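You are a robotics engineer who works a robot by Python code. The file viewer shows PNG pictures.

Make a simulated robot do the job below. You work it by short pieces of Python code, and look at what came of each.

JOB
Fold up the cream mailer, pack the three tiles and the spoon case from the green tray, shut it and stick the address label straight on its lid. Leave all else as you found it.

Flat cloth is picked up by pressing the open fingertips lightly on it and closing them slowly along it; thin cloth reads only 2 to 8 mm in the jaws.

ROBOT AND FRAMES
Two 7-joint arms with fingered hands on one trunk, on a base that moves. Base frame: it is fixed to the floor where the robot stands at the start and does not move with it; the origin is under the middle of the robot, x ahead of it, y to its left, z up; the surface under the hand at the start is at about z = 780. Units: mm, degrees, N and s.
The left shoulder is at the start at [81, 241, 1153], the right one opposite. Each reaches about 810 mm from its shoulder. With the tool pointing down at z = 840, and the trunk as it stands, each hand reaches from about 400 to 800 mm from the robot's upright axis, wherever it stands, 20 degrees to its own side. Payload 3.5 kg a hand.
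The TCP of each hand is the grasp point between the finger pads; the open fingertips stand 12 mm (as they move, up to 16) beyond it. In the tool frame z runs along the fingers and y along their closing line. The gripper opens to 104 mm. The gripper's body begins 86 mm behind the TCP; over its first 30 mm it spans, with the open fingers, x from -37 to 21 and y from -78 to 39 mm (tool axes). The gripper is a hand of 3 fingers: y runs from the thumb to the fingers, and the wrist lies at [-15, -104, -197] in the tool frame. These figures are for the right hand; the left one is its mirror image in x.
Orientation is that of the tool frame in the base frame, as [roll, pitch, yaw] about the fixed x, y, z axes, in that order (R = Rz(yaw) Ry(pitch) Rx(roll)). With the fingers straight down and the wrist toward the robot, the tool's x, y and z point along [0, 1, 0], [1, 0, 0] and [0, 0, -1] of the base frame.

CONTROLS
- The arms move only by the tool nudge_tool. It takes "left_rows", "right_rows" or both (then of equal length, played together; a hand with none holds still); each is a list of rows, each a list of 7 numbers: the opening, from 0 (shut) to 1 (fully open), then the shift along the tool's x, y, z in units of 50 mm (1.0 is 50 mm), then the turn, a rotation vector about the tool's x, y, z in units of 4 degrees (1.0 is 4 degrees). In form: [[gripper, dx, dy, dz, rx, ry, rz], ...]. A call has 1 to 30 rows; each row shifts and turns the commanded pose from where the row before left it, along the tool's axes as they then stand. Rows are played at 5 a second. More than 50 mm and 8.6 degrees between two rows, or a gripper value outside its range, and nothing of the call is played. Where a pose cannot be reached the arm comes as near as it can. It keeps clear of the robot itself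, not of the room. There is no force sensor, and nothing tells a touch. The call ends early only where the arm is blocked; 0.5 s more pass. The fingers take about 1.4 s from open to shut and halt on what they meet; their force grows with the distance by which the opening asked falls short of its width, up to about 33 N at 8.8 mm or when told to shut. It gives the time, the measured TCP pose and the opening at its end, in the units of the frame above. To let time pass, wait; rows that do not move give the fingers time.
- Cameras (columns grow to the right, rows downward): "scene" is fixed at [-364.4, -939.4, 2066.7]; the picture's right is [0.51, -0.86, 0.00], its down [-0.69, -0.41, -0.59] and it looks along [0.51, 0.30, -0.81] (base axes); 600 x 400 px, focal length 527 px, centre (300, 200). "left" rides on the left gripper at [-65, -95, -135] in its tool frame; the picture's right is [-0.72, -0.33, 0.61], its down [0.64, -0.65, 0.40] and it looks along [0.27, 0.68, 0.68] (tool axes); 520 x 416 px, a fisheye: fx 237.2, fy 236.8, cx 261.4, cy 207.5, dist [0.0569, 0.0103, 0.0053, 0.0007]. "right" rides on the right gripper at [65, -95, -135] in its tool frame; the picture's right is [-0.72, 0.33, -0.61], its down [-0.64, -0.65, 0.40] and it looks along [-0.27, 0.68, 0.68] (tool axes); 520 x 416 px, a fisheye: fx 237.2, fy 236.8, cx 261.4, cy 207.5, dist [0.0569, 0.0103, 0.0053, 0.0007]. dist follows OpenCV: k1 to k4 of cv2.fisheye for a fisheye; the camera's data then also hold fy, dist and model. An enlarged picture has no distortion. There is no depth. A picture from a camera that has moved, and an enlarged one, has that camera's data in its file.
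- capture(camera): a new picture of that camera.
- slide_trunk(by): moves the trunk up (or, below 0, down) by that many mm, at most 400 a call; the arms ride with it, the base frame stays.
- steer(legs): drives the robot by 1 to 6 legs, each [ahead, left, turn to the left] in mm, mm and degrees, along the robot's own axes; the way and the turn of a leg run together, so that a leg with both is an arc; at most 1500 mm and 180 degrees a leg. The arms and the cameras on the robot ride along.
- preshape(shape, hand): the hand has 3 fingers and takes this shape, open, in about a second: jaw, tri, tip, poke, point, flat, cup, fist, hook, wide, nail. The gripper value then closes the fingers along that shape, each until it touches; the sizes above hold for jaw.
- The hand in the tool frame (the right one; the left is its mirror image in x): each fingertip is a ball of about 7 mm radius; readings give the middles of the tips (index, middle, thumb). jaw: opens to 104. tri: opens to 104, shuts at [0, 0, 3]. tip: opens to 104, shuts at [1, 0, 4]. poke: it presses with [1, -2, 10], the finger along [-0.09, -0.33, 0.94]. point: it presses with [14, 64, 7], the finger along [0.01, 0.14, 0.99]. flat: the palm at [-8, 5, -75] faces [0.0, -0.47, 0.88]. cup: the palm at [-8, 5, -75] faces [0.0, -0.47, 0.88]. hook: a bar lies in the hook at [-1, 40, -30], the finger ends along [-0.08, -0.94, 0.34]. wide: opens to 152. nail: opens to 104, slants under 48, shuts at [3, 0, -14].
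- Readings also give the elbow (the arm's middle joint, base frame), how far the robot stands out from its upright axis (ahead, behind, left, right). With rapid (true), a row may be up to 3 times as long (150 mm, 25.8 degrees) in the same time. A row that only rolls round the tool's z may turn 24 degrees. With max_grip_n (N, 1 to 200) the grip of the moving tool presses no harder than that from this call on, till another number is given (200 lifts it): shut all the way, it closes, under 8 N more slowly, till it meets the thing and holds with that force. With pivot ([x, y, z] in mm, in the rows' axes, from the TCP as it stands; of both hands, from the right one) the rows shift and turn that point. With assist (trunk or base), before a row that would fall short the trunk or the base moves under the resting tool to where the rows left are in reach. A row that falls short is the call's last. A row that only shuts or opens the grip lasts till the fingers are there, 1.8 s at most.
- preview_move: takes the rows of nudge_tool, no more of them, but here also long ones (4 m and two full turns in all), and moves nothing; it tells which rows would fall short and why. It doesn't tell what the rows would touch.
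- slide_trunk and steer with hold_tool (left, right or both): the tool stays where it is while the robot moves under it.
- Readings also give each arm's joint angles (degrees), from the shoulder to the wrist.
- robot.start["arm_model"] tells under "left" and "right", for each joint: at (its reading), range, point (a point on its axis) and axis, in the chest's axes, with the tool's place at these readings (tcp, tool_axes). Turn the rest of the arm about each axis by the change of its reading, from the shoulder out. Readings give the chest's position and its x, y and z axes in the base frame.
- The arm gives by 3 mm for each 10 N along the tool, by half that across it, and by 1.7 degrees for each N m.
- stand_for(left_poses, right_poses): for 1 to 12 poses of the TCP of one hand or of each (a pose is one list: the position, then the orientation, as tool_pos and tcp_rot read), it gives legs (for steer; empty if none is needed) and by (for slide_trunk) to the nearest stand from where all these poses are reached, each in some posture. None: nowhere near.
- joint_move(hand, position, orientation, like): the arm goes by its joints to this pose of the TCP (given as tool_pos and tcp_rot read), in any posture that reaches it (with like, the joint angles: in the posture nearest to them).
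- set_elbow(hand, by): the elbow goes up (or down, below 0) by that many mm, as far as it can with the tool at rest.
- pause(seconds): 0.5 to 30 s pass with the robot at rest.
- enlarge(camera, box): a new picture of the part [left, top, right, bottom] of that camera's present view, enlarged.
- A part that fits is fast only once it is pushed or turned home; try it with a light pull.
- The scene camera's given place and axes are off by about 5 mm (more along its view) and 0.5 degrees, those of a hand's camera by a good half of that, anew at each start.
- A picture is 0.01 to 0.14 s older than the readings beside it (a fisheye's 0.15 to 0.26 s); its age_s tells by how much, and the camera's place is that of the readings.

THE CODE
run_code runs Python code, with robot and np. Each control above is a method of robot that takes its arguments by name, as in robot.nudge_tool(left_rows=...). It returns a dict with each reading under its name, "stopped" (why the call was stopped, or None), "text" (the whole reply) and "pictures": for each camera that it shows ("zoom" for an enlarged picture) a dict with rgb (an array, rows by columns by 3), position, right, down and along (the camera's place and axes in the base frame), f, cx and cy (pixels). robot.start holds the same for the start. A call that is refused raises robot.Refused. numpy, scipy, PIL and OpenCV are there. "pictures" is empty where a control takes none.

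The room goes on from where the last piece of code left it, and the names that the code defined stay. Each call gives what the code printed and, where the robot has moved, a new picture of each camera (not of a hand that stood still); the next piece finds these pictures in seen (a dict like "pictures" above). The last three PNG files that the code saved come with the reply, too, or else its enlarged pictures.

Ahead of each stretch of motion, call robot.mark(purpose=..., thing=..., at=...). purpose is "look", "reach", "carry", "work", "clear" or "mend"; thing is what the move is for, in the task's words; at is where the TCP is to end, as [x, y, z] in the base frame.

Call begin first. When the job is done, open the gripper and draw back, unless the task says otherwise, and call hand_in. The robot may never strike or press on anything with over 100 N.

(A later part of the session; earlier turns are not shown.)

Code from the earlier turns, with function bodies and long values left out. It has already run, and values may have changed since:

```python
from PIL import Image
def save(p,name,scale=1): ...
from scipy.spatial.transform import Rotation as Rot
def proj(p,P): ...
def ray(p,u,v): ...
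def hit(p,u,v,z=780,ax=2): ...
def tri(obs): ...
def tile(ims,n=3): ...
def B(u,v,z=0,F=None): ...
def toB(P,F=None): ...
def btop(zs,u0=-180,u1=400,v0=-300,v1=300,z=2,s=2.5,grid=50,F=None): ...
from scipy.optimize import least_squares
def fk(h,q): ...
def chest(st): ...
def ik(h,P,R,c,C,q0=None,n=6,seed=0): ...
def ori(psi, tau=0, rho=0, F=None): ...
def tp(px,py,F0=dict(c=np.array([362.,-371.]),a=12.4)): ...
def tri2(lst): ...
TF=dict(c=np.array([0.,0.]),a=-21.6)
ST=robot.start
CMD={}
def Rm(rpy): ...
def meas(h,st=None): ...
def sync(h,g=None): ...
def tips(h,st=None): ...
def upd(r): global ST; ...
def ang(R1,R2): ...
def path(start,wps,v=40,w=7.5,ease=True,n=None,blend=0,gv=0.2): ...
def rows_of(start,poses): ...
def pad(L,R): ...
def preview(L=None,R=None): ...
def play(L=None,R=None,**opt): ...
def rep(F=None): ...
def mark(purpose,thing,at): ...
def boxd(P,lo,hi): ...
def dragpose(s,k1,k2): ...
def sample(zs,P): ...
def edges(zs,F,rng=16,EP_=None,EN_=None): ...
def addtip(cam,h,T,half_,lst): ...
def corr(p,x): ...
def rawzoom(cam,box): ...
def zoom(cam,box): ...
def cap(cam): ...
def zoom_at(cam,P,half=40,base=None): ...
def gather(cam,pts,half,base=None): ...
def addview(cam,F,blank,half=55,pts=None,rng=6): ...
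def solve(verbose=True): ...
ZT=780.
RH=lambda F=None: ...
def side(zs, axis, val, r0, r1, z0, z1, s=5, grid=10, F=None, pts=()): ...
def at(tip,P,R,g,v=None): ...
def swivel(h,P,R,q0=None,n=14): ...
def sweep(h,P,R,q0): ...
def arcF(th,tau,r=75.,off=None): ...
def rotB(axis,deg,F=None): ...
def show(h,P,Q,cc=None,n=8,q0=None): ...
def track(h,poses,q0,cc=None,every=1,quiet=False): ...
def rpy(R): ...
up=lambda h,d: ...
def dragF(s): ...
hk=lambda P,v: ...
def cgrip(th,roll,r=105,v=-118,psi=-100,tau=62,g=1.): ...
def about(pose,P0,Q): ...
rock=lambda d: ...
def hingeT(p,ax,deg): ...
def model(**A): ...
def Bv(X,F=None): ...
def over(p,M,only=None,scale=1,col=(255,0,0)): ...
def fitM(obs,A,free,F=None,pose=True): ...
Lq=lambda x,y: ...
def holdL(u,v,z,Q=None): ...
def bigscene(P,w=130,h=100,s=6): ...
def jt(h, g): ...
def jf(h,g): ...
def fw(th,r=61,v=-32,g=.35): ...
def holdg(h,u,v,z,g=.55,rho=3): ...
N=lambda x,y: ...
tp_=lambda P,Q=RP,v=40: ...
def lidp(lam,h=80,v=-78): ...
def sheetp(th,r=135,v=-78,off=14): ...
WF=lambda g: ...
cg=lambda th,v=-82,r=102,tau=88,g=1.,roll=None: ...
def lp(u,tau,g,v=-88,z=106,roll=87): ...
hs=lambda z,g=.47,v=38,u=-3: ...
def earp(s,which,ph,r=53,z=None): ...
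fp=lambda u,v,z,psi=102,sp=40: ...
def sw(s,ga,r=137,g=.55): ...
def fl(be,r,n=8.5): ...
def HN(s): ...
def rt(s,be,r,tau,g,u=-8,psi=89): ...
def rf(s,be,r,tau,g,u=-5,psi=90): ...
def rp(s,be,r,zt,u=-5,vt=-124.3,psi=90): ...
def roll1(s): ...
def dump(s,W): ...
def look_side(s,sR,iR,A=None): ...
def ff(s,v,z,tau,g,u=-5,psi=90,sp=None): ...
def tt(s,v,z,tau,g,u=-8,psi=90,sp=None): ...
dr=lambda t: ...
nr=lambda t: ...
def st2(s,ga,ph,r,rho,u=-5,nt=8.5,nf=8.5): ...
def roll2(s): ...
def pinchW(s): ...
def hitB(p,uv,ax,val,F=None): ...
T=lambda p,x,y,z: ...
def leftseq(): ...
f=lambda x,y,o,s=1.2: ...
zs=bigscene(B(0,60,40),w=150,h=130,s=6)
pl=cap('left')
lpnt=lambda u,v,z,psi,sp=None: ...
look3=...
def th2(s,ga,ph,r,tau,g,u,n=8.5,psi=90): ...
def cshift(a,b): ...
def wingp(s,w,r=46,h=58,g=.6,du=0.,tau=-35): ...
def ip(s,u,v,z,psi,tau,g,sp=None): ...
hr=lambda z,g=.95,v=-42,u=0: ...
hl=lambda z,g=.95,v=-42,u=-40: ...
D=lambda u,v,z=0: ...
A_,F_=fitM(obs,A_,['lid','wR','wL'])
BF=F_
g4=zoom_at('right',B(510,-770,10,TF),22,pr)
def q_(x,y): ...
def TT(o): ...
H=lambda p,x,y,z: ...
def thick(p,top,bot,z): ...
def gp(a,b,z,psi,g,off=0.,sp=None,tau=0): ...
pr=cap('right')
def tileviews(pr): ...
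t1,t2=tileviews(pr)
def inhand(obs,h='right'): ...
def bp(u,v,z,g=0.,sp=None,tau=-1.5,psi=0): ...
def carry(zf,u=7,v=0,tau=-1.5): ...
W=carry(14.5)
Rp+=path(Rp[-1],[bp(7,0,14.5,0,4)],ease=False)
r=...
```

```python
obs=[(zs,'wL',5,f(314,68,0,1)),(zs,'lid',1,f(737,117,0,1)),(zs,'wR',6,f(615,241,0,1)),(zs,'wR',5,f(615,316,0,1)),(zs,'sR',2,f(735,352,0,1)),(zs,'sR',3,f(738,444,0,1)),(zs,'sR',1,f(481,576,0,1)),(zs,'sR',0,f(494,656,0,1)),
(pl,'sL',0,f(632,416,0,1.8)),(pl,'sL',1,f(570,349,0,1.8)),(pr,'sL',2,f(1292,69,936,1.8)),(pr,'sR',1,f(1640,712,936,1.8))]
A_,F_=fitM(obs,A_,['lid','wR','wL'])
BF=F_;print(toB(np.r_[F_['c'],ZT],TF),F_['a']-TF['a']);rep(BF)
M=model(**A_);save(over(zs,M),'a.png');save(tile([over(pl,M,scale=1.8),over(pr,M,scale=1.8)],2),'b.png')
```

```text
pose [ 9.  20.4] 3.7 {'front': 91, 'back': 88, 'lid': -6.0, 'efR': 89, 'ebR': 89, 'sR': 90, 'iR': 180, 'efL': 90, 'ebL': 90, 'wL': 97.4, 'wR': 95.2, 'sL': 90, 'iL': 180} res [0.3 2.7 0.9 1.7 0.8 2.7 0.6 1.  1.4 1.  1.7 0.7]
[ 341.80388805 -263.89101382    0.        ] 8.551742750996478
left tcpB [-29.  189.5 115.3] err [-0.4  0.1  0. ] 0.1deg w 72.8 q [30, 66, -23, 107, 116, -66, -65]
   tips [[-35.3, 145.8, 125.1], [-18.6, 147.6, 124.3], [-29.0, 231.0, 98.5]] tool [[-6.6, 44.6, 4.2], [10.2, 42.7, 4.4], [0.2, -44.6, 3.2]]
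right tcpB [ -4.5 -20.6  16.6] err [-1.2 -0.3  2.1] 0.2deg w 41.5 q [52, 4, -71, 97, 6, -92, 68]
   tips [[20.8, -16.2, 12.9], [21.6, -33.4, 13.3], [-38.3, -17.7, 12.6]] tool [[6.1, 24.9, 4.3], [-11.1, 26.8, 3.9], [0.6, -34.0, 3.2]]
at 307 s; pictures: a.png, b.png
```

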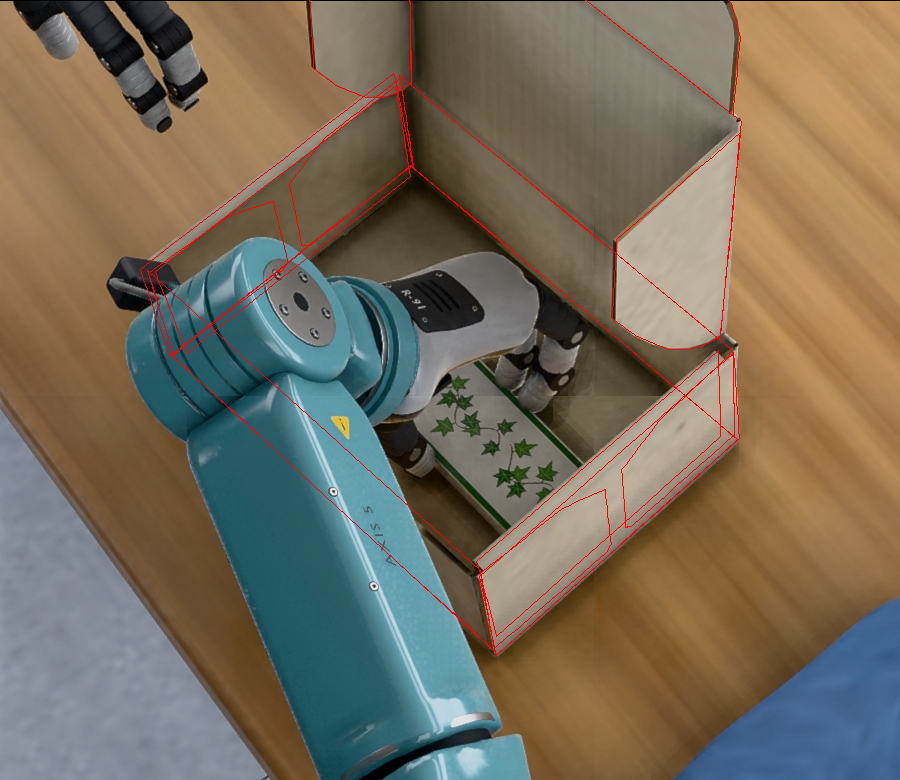

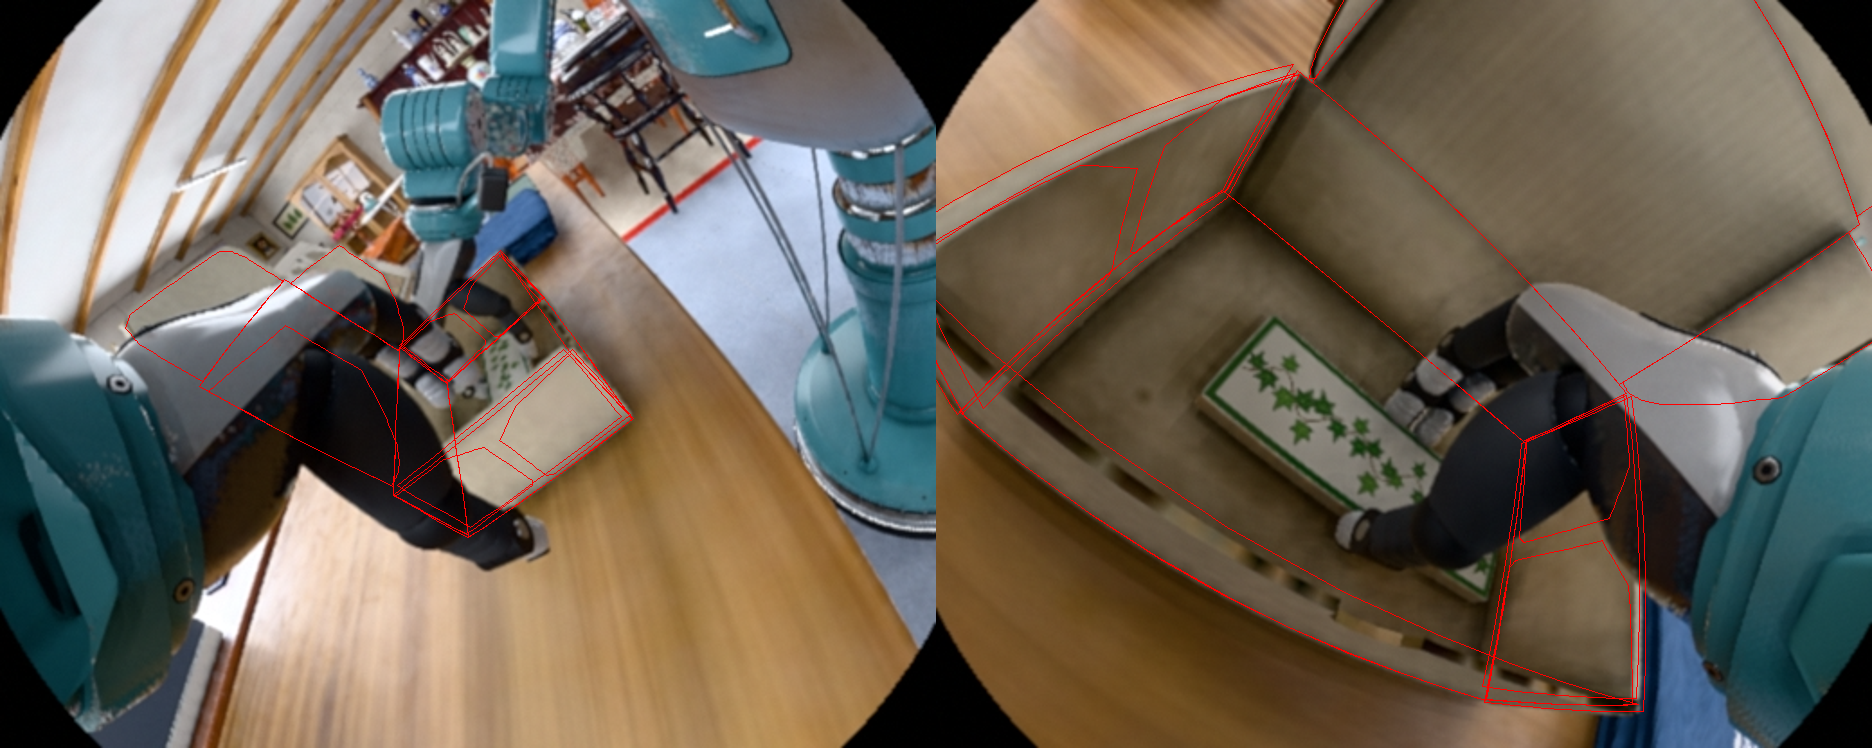

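```python
P,R_,g=CMD['right']
Rp=path(CMD['right'],[(P+[0,0,5],R_,0.,6),bp(11,-2,20,0,10),bp(11,-2,13,0,4)],ease=False,blend=.3)
mark('carry','green tile',Rp[-1][0])
r=play(R=Rp);rep(BF)
def leave(u,v,z,g,tau=-1.5):
    return [bp(u,v,z+14,g,14,tau),bp(u-4,v,102,g,36,-4),bp(-46,-22,122,g,36,-9),bp(-58,-150,126,g,45,-9)]
Bl=(354.5,-826.3,1.6)
a=bp(11,-2,13,.6)
W=leave(11,-2,13,.6)+[gp(Bl[0]-25,Bl[1]+90,105,0,.6,0,45,-3),gp(Bl[0],Bl[1],55,Bl[2],.6,1.5,35,-1.5),gp(Bl[0],Bl[1],24,Bl[2],.6,1.5,16,-1.5)]
Rp=[(a[0],a[1],.5),(a[0],a[1],.6),(a[0],a[1],.6)]+path(a,W,blend=.5)
r=preview(R=Rp)
if 'every row' in r['text']:
    mark('reach','blue tile',gp(Bl[0],Bl[1],11,Bl[2],.6)[0])
    r=play(R=Rp);rep(TF)
    pr=cap('right');zs=bigscene(B(0,0,40),w=110,h=100,s=6)
    g1=zoom_at('right',B(400,-800,12,TF),70,pr);save(tile([over(zs,model(**A_)),np.array(Image.fromarray(g1['rgb']).resize((884,884)))],2),'a.png')
```

```text
left tcpB [-29.3 189.6 115.6] err [-0.7  0.2  0.3] 0.1deg w 72.8 q [30, 66, -23, 107, 116, -66, -65]
   tips [[-35.7, 145.8, 125.4], [-18.9, 147.7, 124.6], [-29.3, 231.0, 98.8]] tool [[-6.6, 44.6, 4.2], [10.2, 42.7, 4.4], [0.2, -44.6, 3.2]]
right tcpB [11.  -1.2 15.9] err [-0.   0.8  2.9] 0.2deg w 41.7 q [54, 1, -70, 91, 8, -88, 64]
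   tips [[36.0, 4.9, 12.2], [37.9, -12.3, 12.7], [-22.9, -0.6, 11.9]] tool [[6.1, 24.9, 4.3], [-11.1, 26.8, 3.9], [0.6, -34.0, 3.2]]
preview: every row is in reach
right fingertips at the last pose, as now bent (base frame): [[51.0, -901.0, 806.0], [46.0, -917.0, 806.0], [-6.0, -886.0, 806.0]]
left tcpB [284.9 -80.8 115.3] err [-0.4  0.1  0. ] 0.1deg w 72.8 q [30, 66, -23, 107, 116, -66, -65]
   tips [[285.2, -125.0, 125.1], [301.5, -120.7, 124.3], [278.8, -39.8, 98.5]] tool [[-6.6, 44.6, 4.2], [10.2, 42.7, 4.4], [0.2, -44.6, 3.2]]
right tcpB [ 355.1 -826.4   29.6] err [-0.8 -1.2  2.1] 0.5deg w 64.7 q [28, 83, -41, 98, 64, -32, 24]
   tips [[393.0, -819.4, 26.3], [393.2, -836.7, 27.4], [314.3, -827.6, 25.2]] tool [[6.2, 38.0, 4.4], [-11.1, 37.8, 3.3], [-0.3, -40.9, 3.2]]
at 315 s; pictures: scene, right, a.png
```

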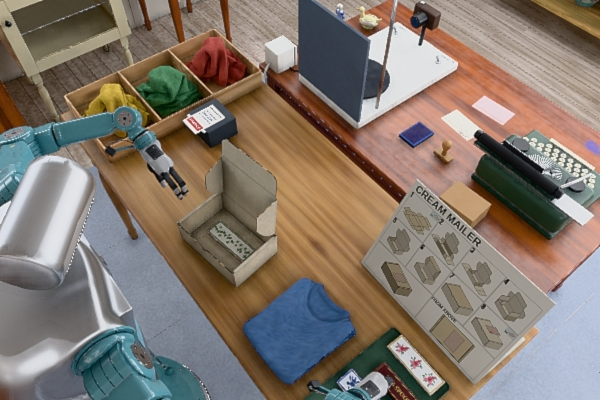

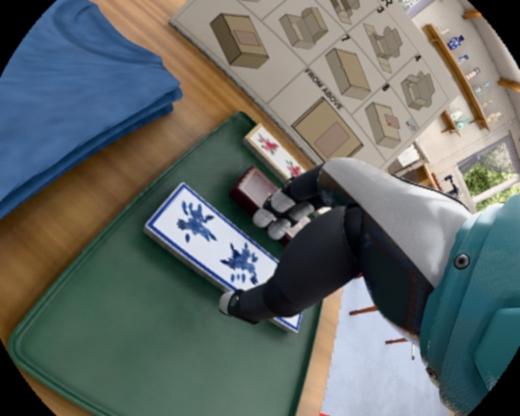

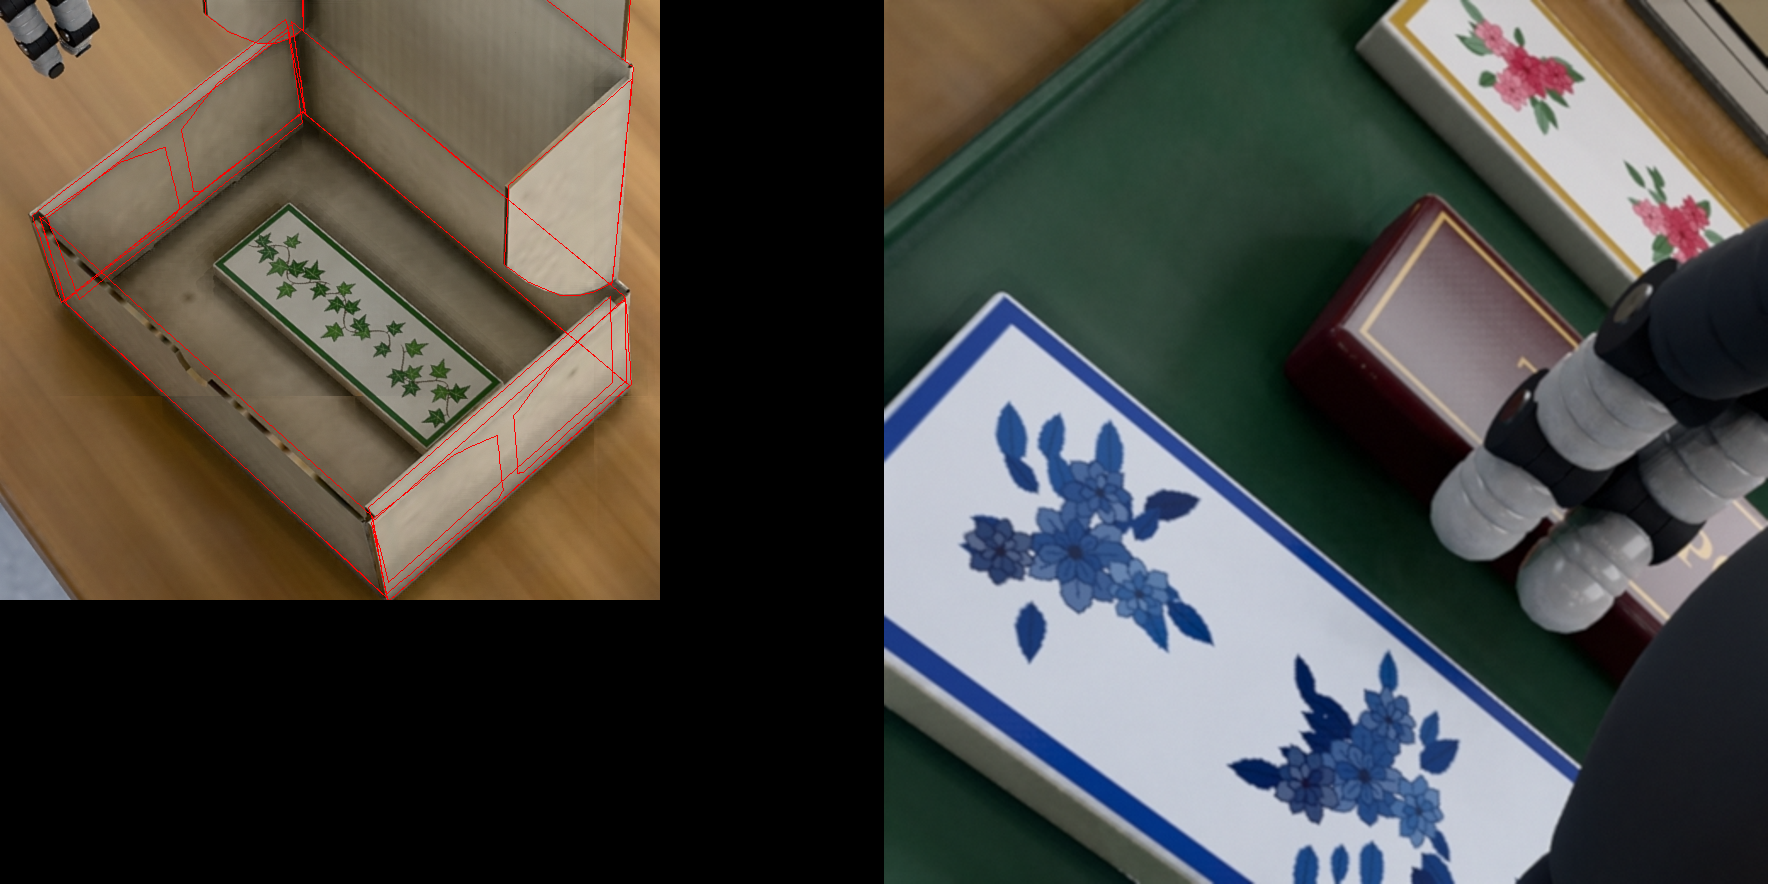

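```python
print('blue far-left',H(g1,1002,292,14),'green in box',[toB(hit(zs,x,y,ZT+13)).round(1) for x,y in ((289,203),(214,262),(426,448))])
def take(a,b,psi,g,z=9.5,off=0.,N_=16,tau=-1.5):
    p=gp(a,b,z,psi,g,off,6,tau)
    r=play(R=path(CMD['right'],[p],ease=False)+[p[:3],(p[0],p[1],0.)],max_grip_n=N_)
    print('grip',ST['right_width'],toB(meas('right')[0],TF).round(1),np.array(ST['right_fingertips']).round(1).tolist())
    return p
def carry(zf,u=11,v=-2):
    P,R_,g=CMD['right'];t=toB(P,TF)
    W=[(P+[0,0,8],R_,0.,6),(P+[0,0,45],R_,0.,22),(B(t[0]*.55+125,t[1]+95,118,TF),ori(2,-5,0,TF),0.,40),bp(-60,-270,126,0,45,-9),bp(-58,-110,124,0,42,-9),bp(-48,-25,120,0,32,-8),bp(-6,v,106,0,26,-3),bp(u,v,78,0,24),bp(u,v,zf+10,0,20)]
    Rp=path(CMD['right'],W,blend=.5);return Rp+path(Rp[-1],[bp(u,v,zf,0,4)],ease=False)
take(*Bl,.58,off=0.5)
if 38<ST['right_width']<50:
    Rp=carry(23.5);r=preview(R=Rp)
    if 'every row' in r['text']:
        mark('carry','blue tile',Rp[-1][0]);r=play(R=Rp);rep(BF);look3((0,0,40))
```

```text
blue far-left [ 377.9 -750.8   14. ] green in box [array([31.5, 73. , 13. ]), array([-16.1,  73.6,  13. ]), array([-15.8, -75.5,  13. ])]
grip 42.9 [ 352.6 -825.7   17.2] [[6.6, 26.6, 4.4], [-11.2, 27.2, 3.8], [0.2, -31.9, 3.2]]
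preview: every row is in reach
right fingertips at the last pose, as now bent (base frame): [[258.0, -375.0, 802.0], [254.0, -392.0, 802.0], [199.0, -368.0, 801.0]]
left tcpB [-29.  189.5 115.3] err [-0.4  0.1  0. ] 0.1deg w 72.8 q [30, 66, -23, 107, 116, -66, -65]
   tips [[-35.3, 145.8, 125.1], [-18.6, 147.6, 124.3], [-29.0, 231.0, 98.5]] tool [[-6.6, 44.6, 4.2], [10.2, 42.7, 4.4], [0.2, -44.6, 3.2]]
right tcpB [11.6 -1.1 26.8] err [0.6 0.9 3.3] 0.2deg w 41.7 q [55, 1, -69, 93, 8, -90, 64]
   tips [[38.0, 4.9, 22.9], [38.9, -12.3, 23.6], [-20.8, -2.6, 22.8]] tool [[6.0, 26.3, 4.6], [-11.2, 27.2, 3.8], [-1.5, -32.5, 3.2]]
at 323 s; pictures: scene, right, a.png, b.png
```

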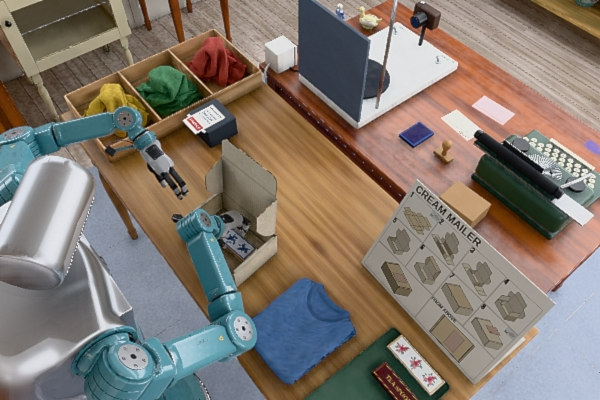

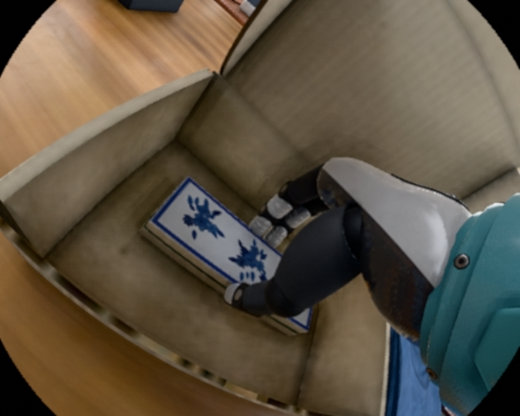

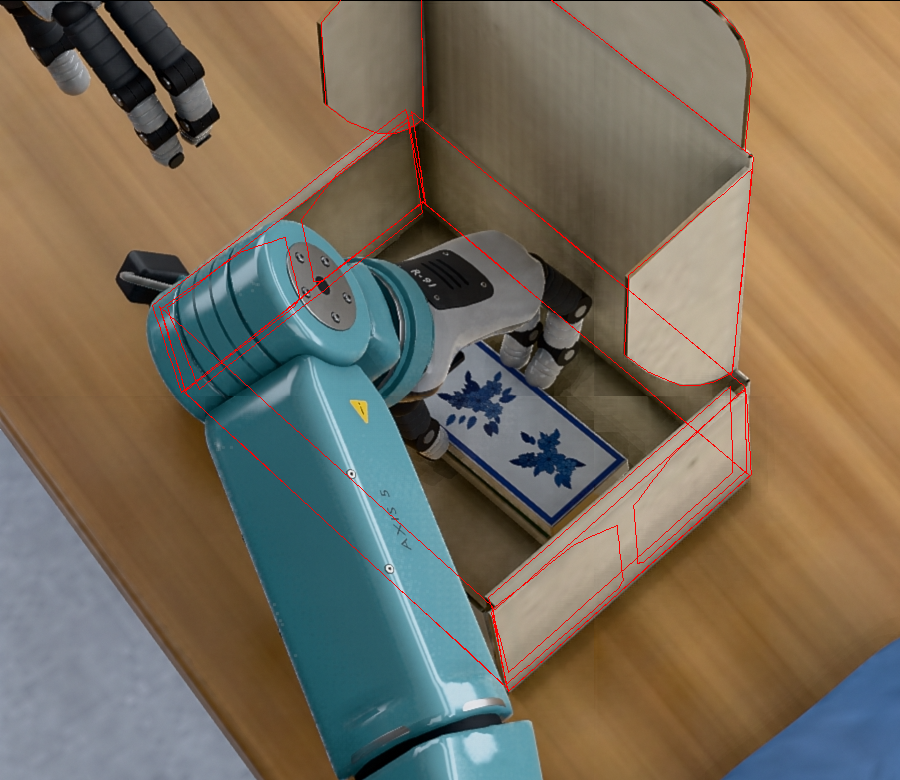

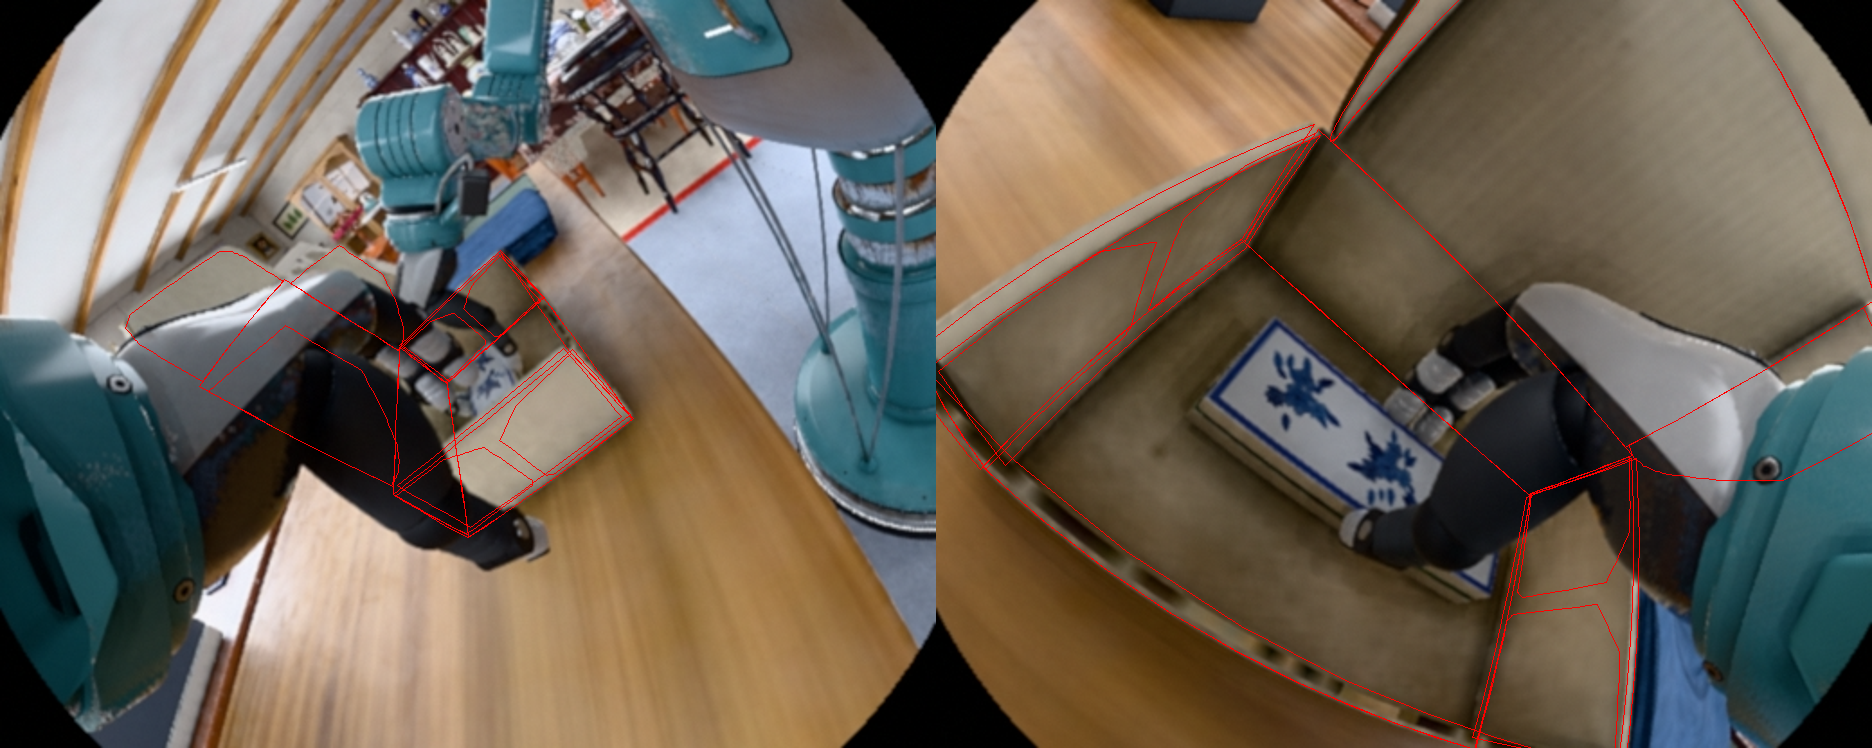

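```python
Ro=(508.3,-839,-1.3)
a=bp(11,-2,23.5,.6)
W=leave(11,-2,23.5,.6)+[gp(Ro[0]-75,Ro[1]+110,108,0,.6,0,45,-4),gp(Ro[0],Ro[1],60,Ro[2],.6,0,35,-1.5),gp(Ro[0],Ro[1],27,Ro[2],.6,0,16,-1.5)]
Rp=[(a[0],a[1],.5),(a[0],a[1],.6),(a[0],a[1],.6)]+path(a,W,blend=.5)
r=preview(R=Rp)
if 'every row' in r['text']:
    mark('reach','rose tile',gp(Ro[0],Ro[1],12,Ro[2],.6)[0])
    r=play(R=Rp);rep(TF)
    pr=cap('right')
    g1=zoom_at('right',B(525,-765,12,TF),35,pr);g2=zoom_at('right',B(515,-825,12,TF),55,pr);g3=zoom_at('scene',B(530,-915,10,TF),12);save(tile([g1,g2],2),'a.png',1.7);save(g3,'b.png',1.7)
```

```text
preview: every row is in reach
right fingertips at the last pose, as now bent (base frame): [[189.0, -970.0, 810.0], [183.0, -986.0, 810.0], [132.0, -954.0, 809.0]]
left tcpB [284.9 -80.8 115.4] err [-0.4  0.1  0.1] 0.1deg w 72.8 q [30, 66, -23, 107, 116, -66, -65]
   tips [[285.2, -125.0, 125.2], [301.5, -120.7, 124.4], [278.8, -39.8, 98.6]] tool [[-6.6, 44.6, 4.2], [10.2, 42.7, 4.4], [0.2, -44.6, 3.2]]
right tcpB [ 506.  -839.9   33.9] err [-2.2 -1.9  3.4] 0.4deg w 62.2 q [58, 49, -38, 55, 62, -50, -6]
   tips [[544.6, -834.9, 30.5], [544.8, -852.0, 31.2], [466.7, -839.0, 29.2]] tool [[6.0, 38.3, 4.6], [-11.1, 39.0, 3.9], [-0.1, -39.5, 3.5]]
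at 330 s; pictures: scene, right, a.png, b.png
```

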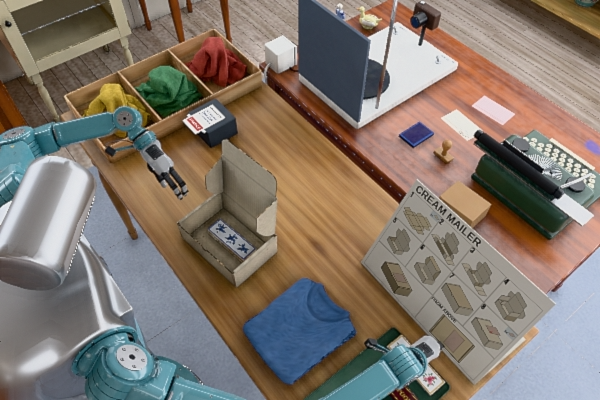

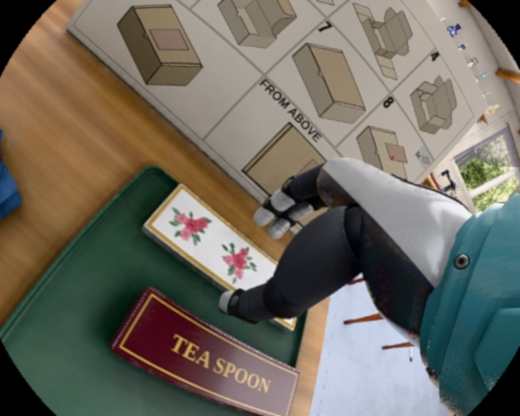

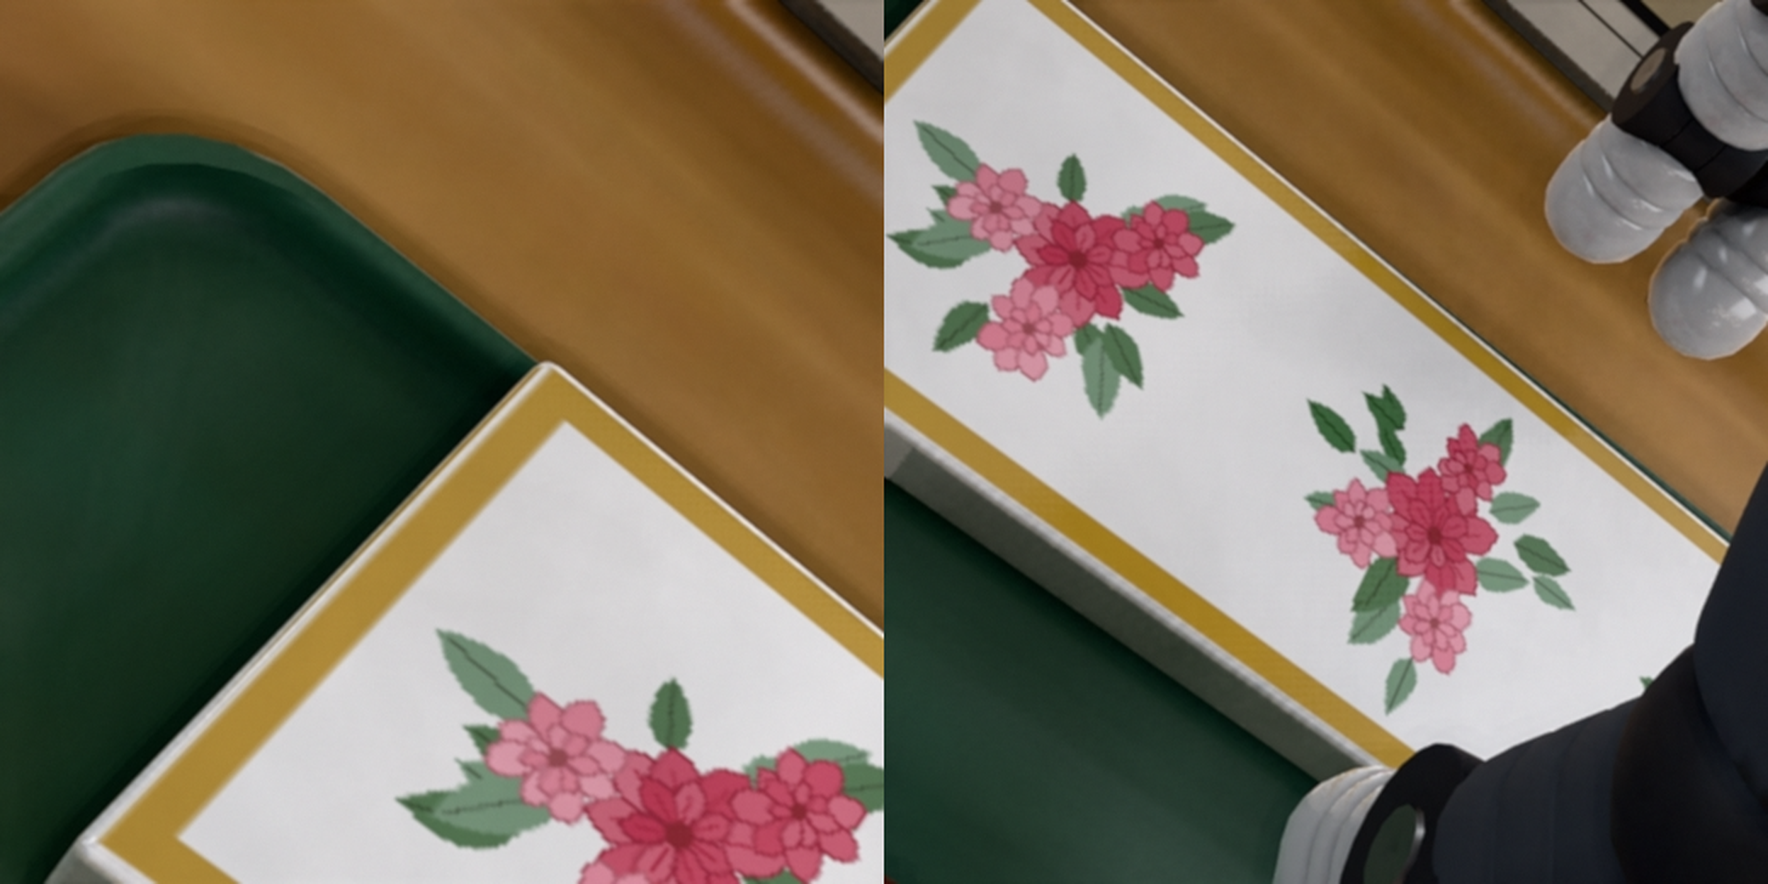

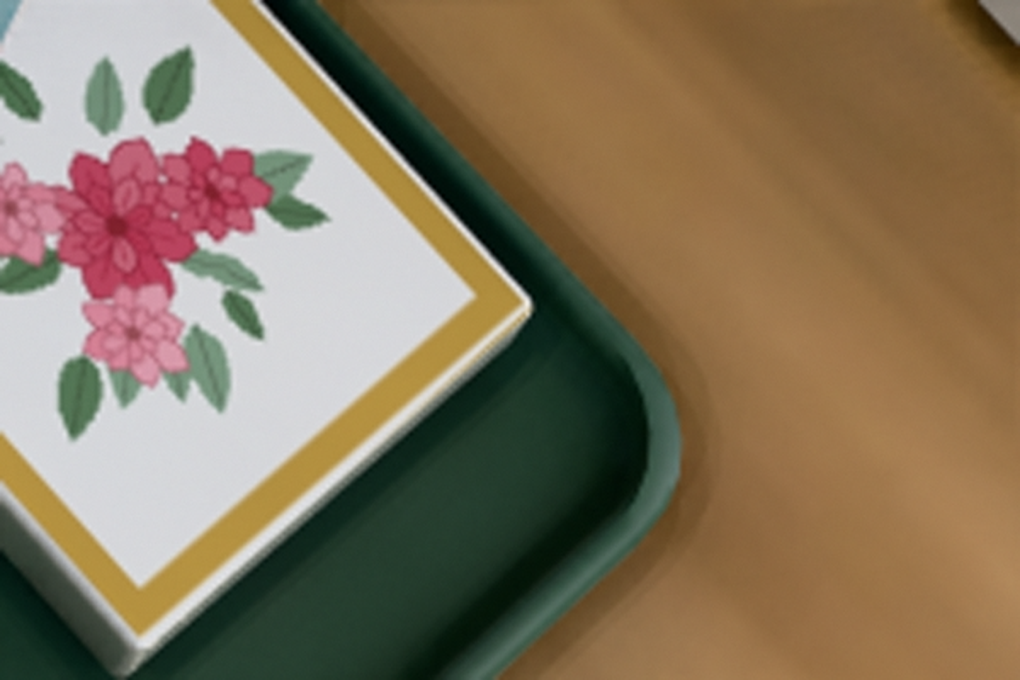

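```python
def line3(o1,o2):
    ns=[];ds=[]
    for (p,a,b) in (o1,o2):
        n=np.cross(ray(p[0],*a),ray(p[-1],*b));n/=np.linalg.norm(n);ns.append(n);ds.append(n@p[0]['position'])
    out=[]
    for b in (-765,-840,-910):
        e=B(0,1,0,TF)-B(0,0,0,TF);out.append(toB(np.linalg.solve(np.array(ns+[e]),ds+[b]),TF).round(1))
    return out
print('rim outer',line3(((g1,g2),q_(290,180),q_(1730,535)),((g3,),(320/1.7,0),(625/1.7,325/1.7))))
print('tile far',line3(((g1,g2),q_(552,363),q_(1725,543)),((g3,),(262/1.7,0),(533/1.7,302/1.7))))
print('corner',TT([(g1,*q_(165,134)),(g4,*q_(1165,1040))]),H(g1,547,362,14),H(g1,84,842,14),H(g2,1400,775,14))
c1=zoom_at('right',B(430,-795,20,TF),45,pr);c2=zoom_at('right',B(430,-915,20,TF),45,pr);save(tile([c1,c2],2),'a.png',1.7)
```

```text
rim outer [array([ 542.3, -765. ,    1.4]), array([ 541.7, -840. ,    3. ]), array([ 541.2, -910. ,    4.5])]
tile far [array([ 537.9, -765. ,    9. ]), array([ 535.8, -840. ,   10. ]), array([ 533.8, -910. ,   10.9])]
corner (array([ 537. , -734.3,    3.6]), [0.8, 0.8]) [ 533.7 -764.8   14. ] [ 485.2 -763.9   14. ] [ 484.3 -846.    14. ]
at 330 s; pictures: a.png
```

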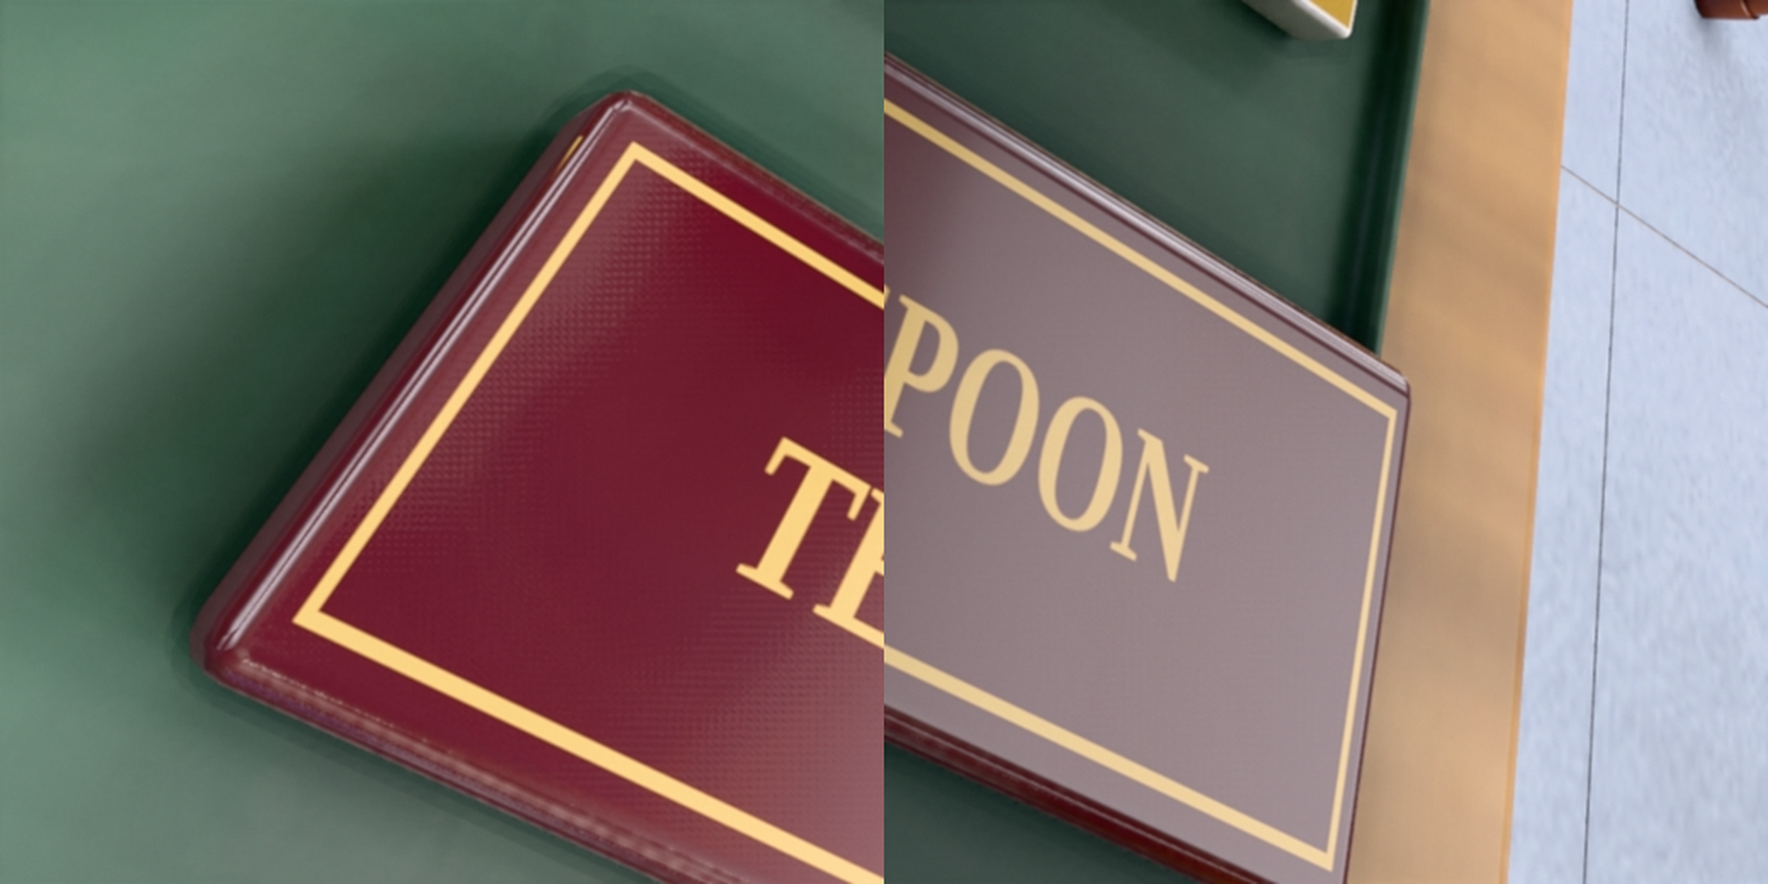

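```python
print('case',H(c1,295,622,20),H(c1,633,143,20),H(c2,1332,868,20),H(c2,1397,410,20))
def tp(a,b,z,psi,g,sp=None): return at(jt('',g)+[-1,0,0],B(a+2.2,b+1.5,z-3.2,TF),ori(psi,-0.5,0,TF),g,sp)
W=[tp(464,-839,15,-1.3,.645,6)]
Rp=path(CMD['right'],W,ease=False)+[W[0][:3],tp(464,-839,15,-1.3,.58),tp(464,-839,15,-1.3,.52),tp(464,-839,13.5,-1.3,.48),tp(464,-839,11.5,-1.3,.47),tp(464,-839,11,-1.3,.47)]
Rp+=[(Rp[-1][0],Rp[-1][1],0.)]
r=play(R=Rp,max_grip_n=16);rep(TF)
P,R_,g=CMD['right']
mark('carry','rose tile',B(11,-2,34))
r=play(R=path(CMD['right'],[(P+[0,0,8],R_,0.,6),(P+[0,0,42],R_,0.,20)],ease=False));rep(TF)
t1,t2=tileviews(None);save(tile([t1,t2],2),'a.png',1.7)
```

```text
case [ 411.8 -792.1   20. ] [ 448.  -792.5   20. ] [ 410.2 -924.2   20. ] [ 446.4 -924.7   20. ]
left tcpB [284.9 -80.6 115.2] err [-0.5  0.3 -0.1] 0.1deg w 72.8 q [30, 66, -23, 107, 116, -66, -65]
   tips [[285.1, -124.8, 125.0], [301.4, -120.5, 124.2], [278.7, -39.6, 98.4]] tool [[-6.6, 44.6, 4.2], [10.2, 42.7, 4.4], [0.2, -44.6, 3.2]]
right tcpB [ 499.3 -836.7   17.1] err [0.9 0.6 6.1] 0.9deg w 46.9 q [56, 49, -38, 55, 62, -48, -5]
   tips [[530.1, -831.8, 14.0], [532.2, -848.0, 16.0], [471.1, -835.0, 14.0]] tool [[5.7, 30.6, 3.8], [-10.5, 33.2, 1.9], [0.9, -28.3, 2.4]]
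left tcpB [285.  -80.6 115.3] err [-0.3  0.2  0. ] 0.1deg w 72.8 q [30, 66, -23, 107, 116, -66, -65]
   tips [[285.2, -124.9, 125.1], [301.6, -120.5, 124.3], [278.8, -39.7, 98.5]] tool [[-6.6, 44.6, 4.2], [10.2, 42.7, 4.4], [0.2, -44.6, 3.2]]
right tcpB [ 496.7 -838.    57.3] err [-1.7 -0.8  4.3] 0.5deg w 45.2 q [58, 52, -37, 61, 62, -54, -2]
   tips [[527.0, -832.8, 53.2], [527.9, -849.9, 53.7], [467.6, -837.2, 53.8]] tool [[6.1, 30.1, 4.5], [-11.0, 31.5, 4.1], [0.0, -29.1, 3.1]]
at 333 s; pictures: scene, right, a.png
```

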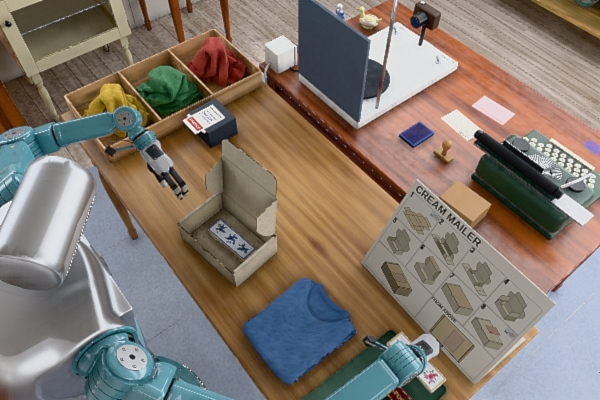

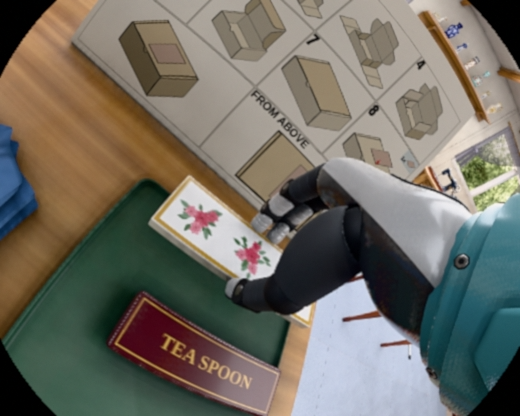

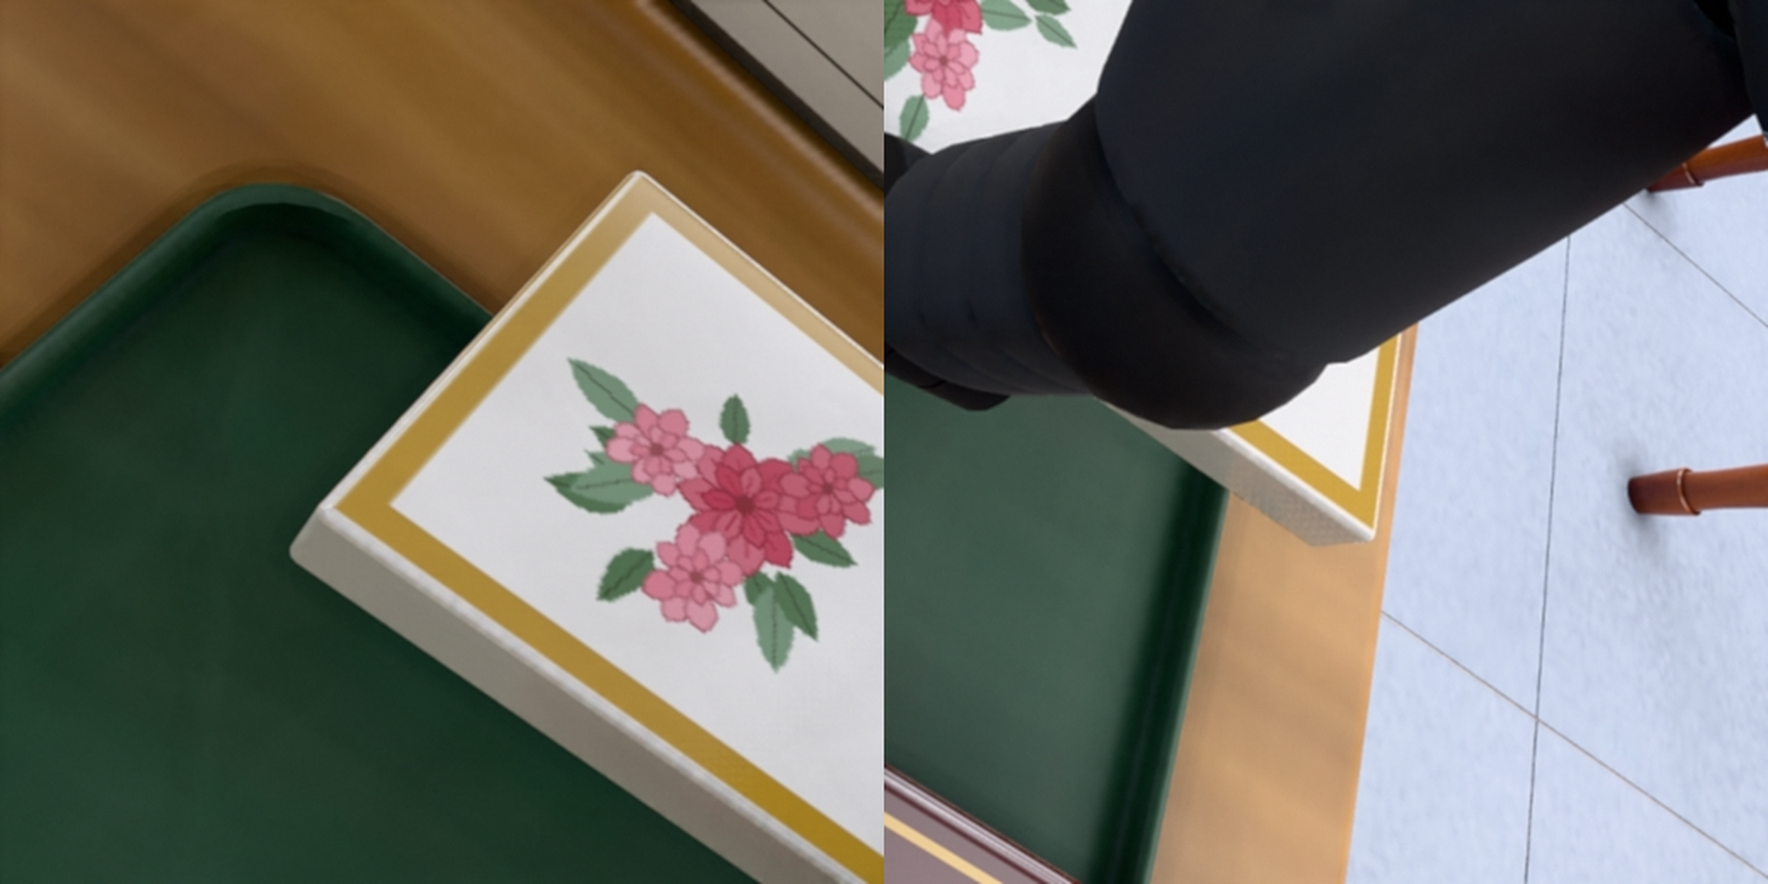

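```python
x=inhand([(t1,(75,-24.5,0),q_(324,506)),(t1,(75,24.5,0),q_(638,171)),(t1,(75,-24.5,9.5),q_(290,552)),(t2,(-75,-24.5,0),q_(1372,541)),(t2,(-75,-24.5,9.5),q_(1312,546))])
if abs(x[2]-2.6)<2 and np.abs(x[3:]).max()<5:
    P,R_,g=CMD['right'];t=toB(P,TF);u,v,zf=11-(x[1]+1.3),-2-(x[0]-1.8),34+(x[2]-2.4)
    W=[(B(420,-735,118,TF),ori(2,-5,0,TF),0.,40),bp(-60,-270,126,0,45,-9),bp(-58,-110,124,0,42,-9),bp(-48,-25,120,0,32,-8),bp(-6,v,106,0,26,-3),bp(u,v,80,0,24),bp(u,v,zf+10,0,20)]
    Rp=path(CMD['right'],W,blend=.5);Rp+=path(Rp[-1],[bp(u,v,zf,0,4)],ease=False)
    r=preview(R=Rp)
    if 'every row' in r['text']:
        mark('carry','rose tile',Rp[-1][0]);r=play(R=Rp);rep(BF);look3((0,0,40))
```

```text
top centre in tool [-0.6  3.7  4.5] rot [ 2.1 -1.3 -0.8] res 0.2
preview: every row is in reach
right fingertips at the last pose, as now bent (base frame): [[257.0, -373.0, 814.0], [255.0, -390.0, 814.0], [198.0, -365.0, 814.0]]
left tcpB [-29.  189.5 115.3] err [-0.4  0.1  0. ] 0.1deg w 72.8 q [30, 66, -23, 107, 116, -66, -65]
   tips [[-35.3, 145.8, 125.1], [-18.6, 147.6, 124.3], [-29.0, 231.0, 98.5]] tool [[-6.6, 44.6, 4.2], [10.2, 42.7, 4.4], [0.2, -44.6, 3.2]]
right tcpB [ 6.8 -0.9 36.6] err [ 0.8 -1.3  0.5] 0.4deg w 0.1 q [54, 0, -68, 95, 7, -92, 63]
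   tips [[5.9, 5.1, 34.3], [11.9, -11.8, 33.0], [8.6, -3.9, 36.1]] tool [[6.0, -1.0, 2.2], [-10.9, 5.0, 3.8], [-3.0, 1.8, 0.6]]
at 339 s; pictures: scene, right, a.png, b.png
```

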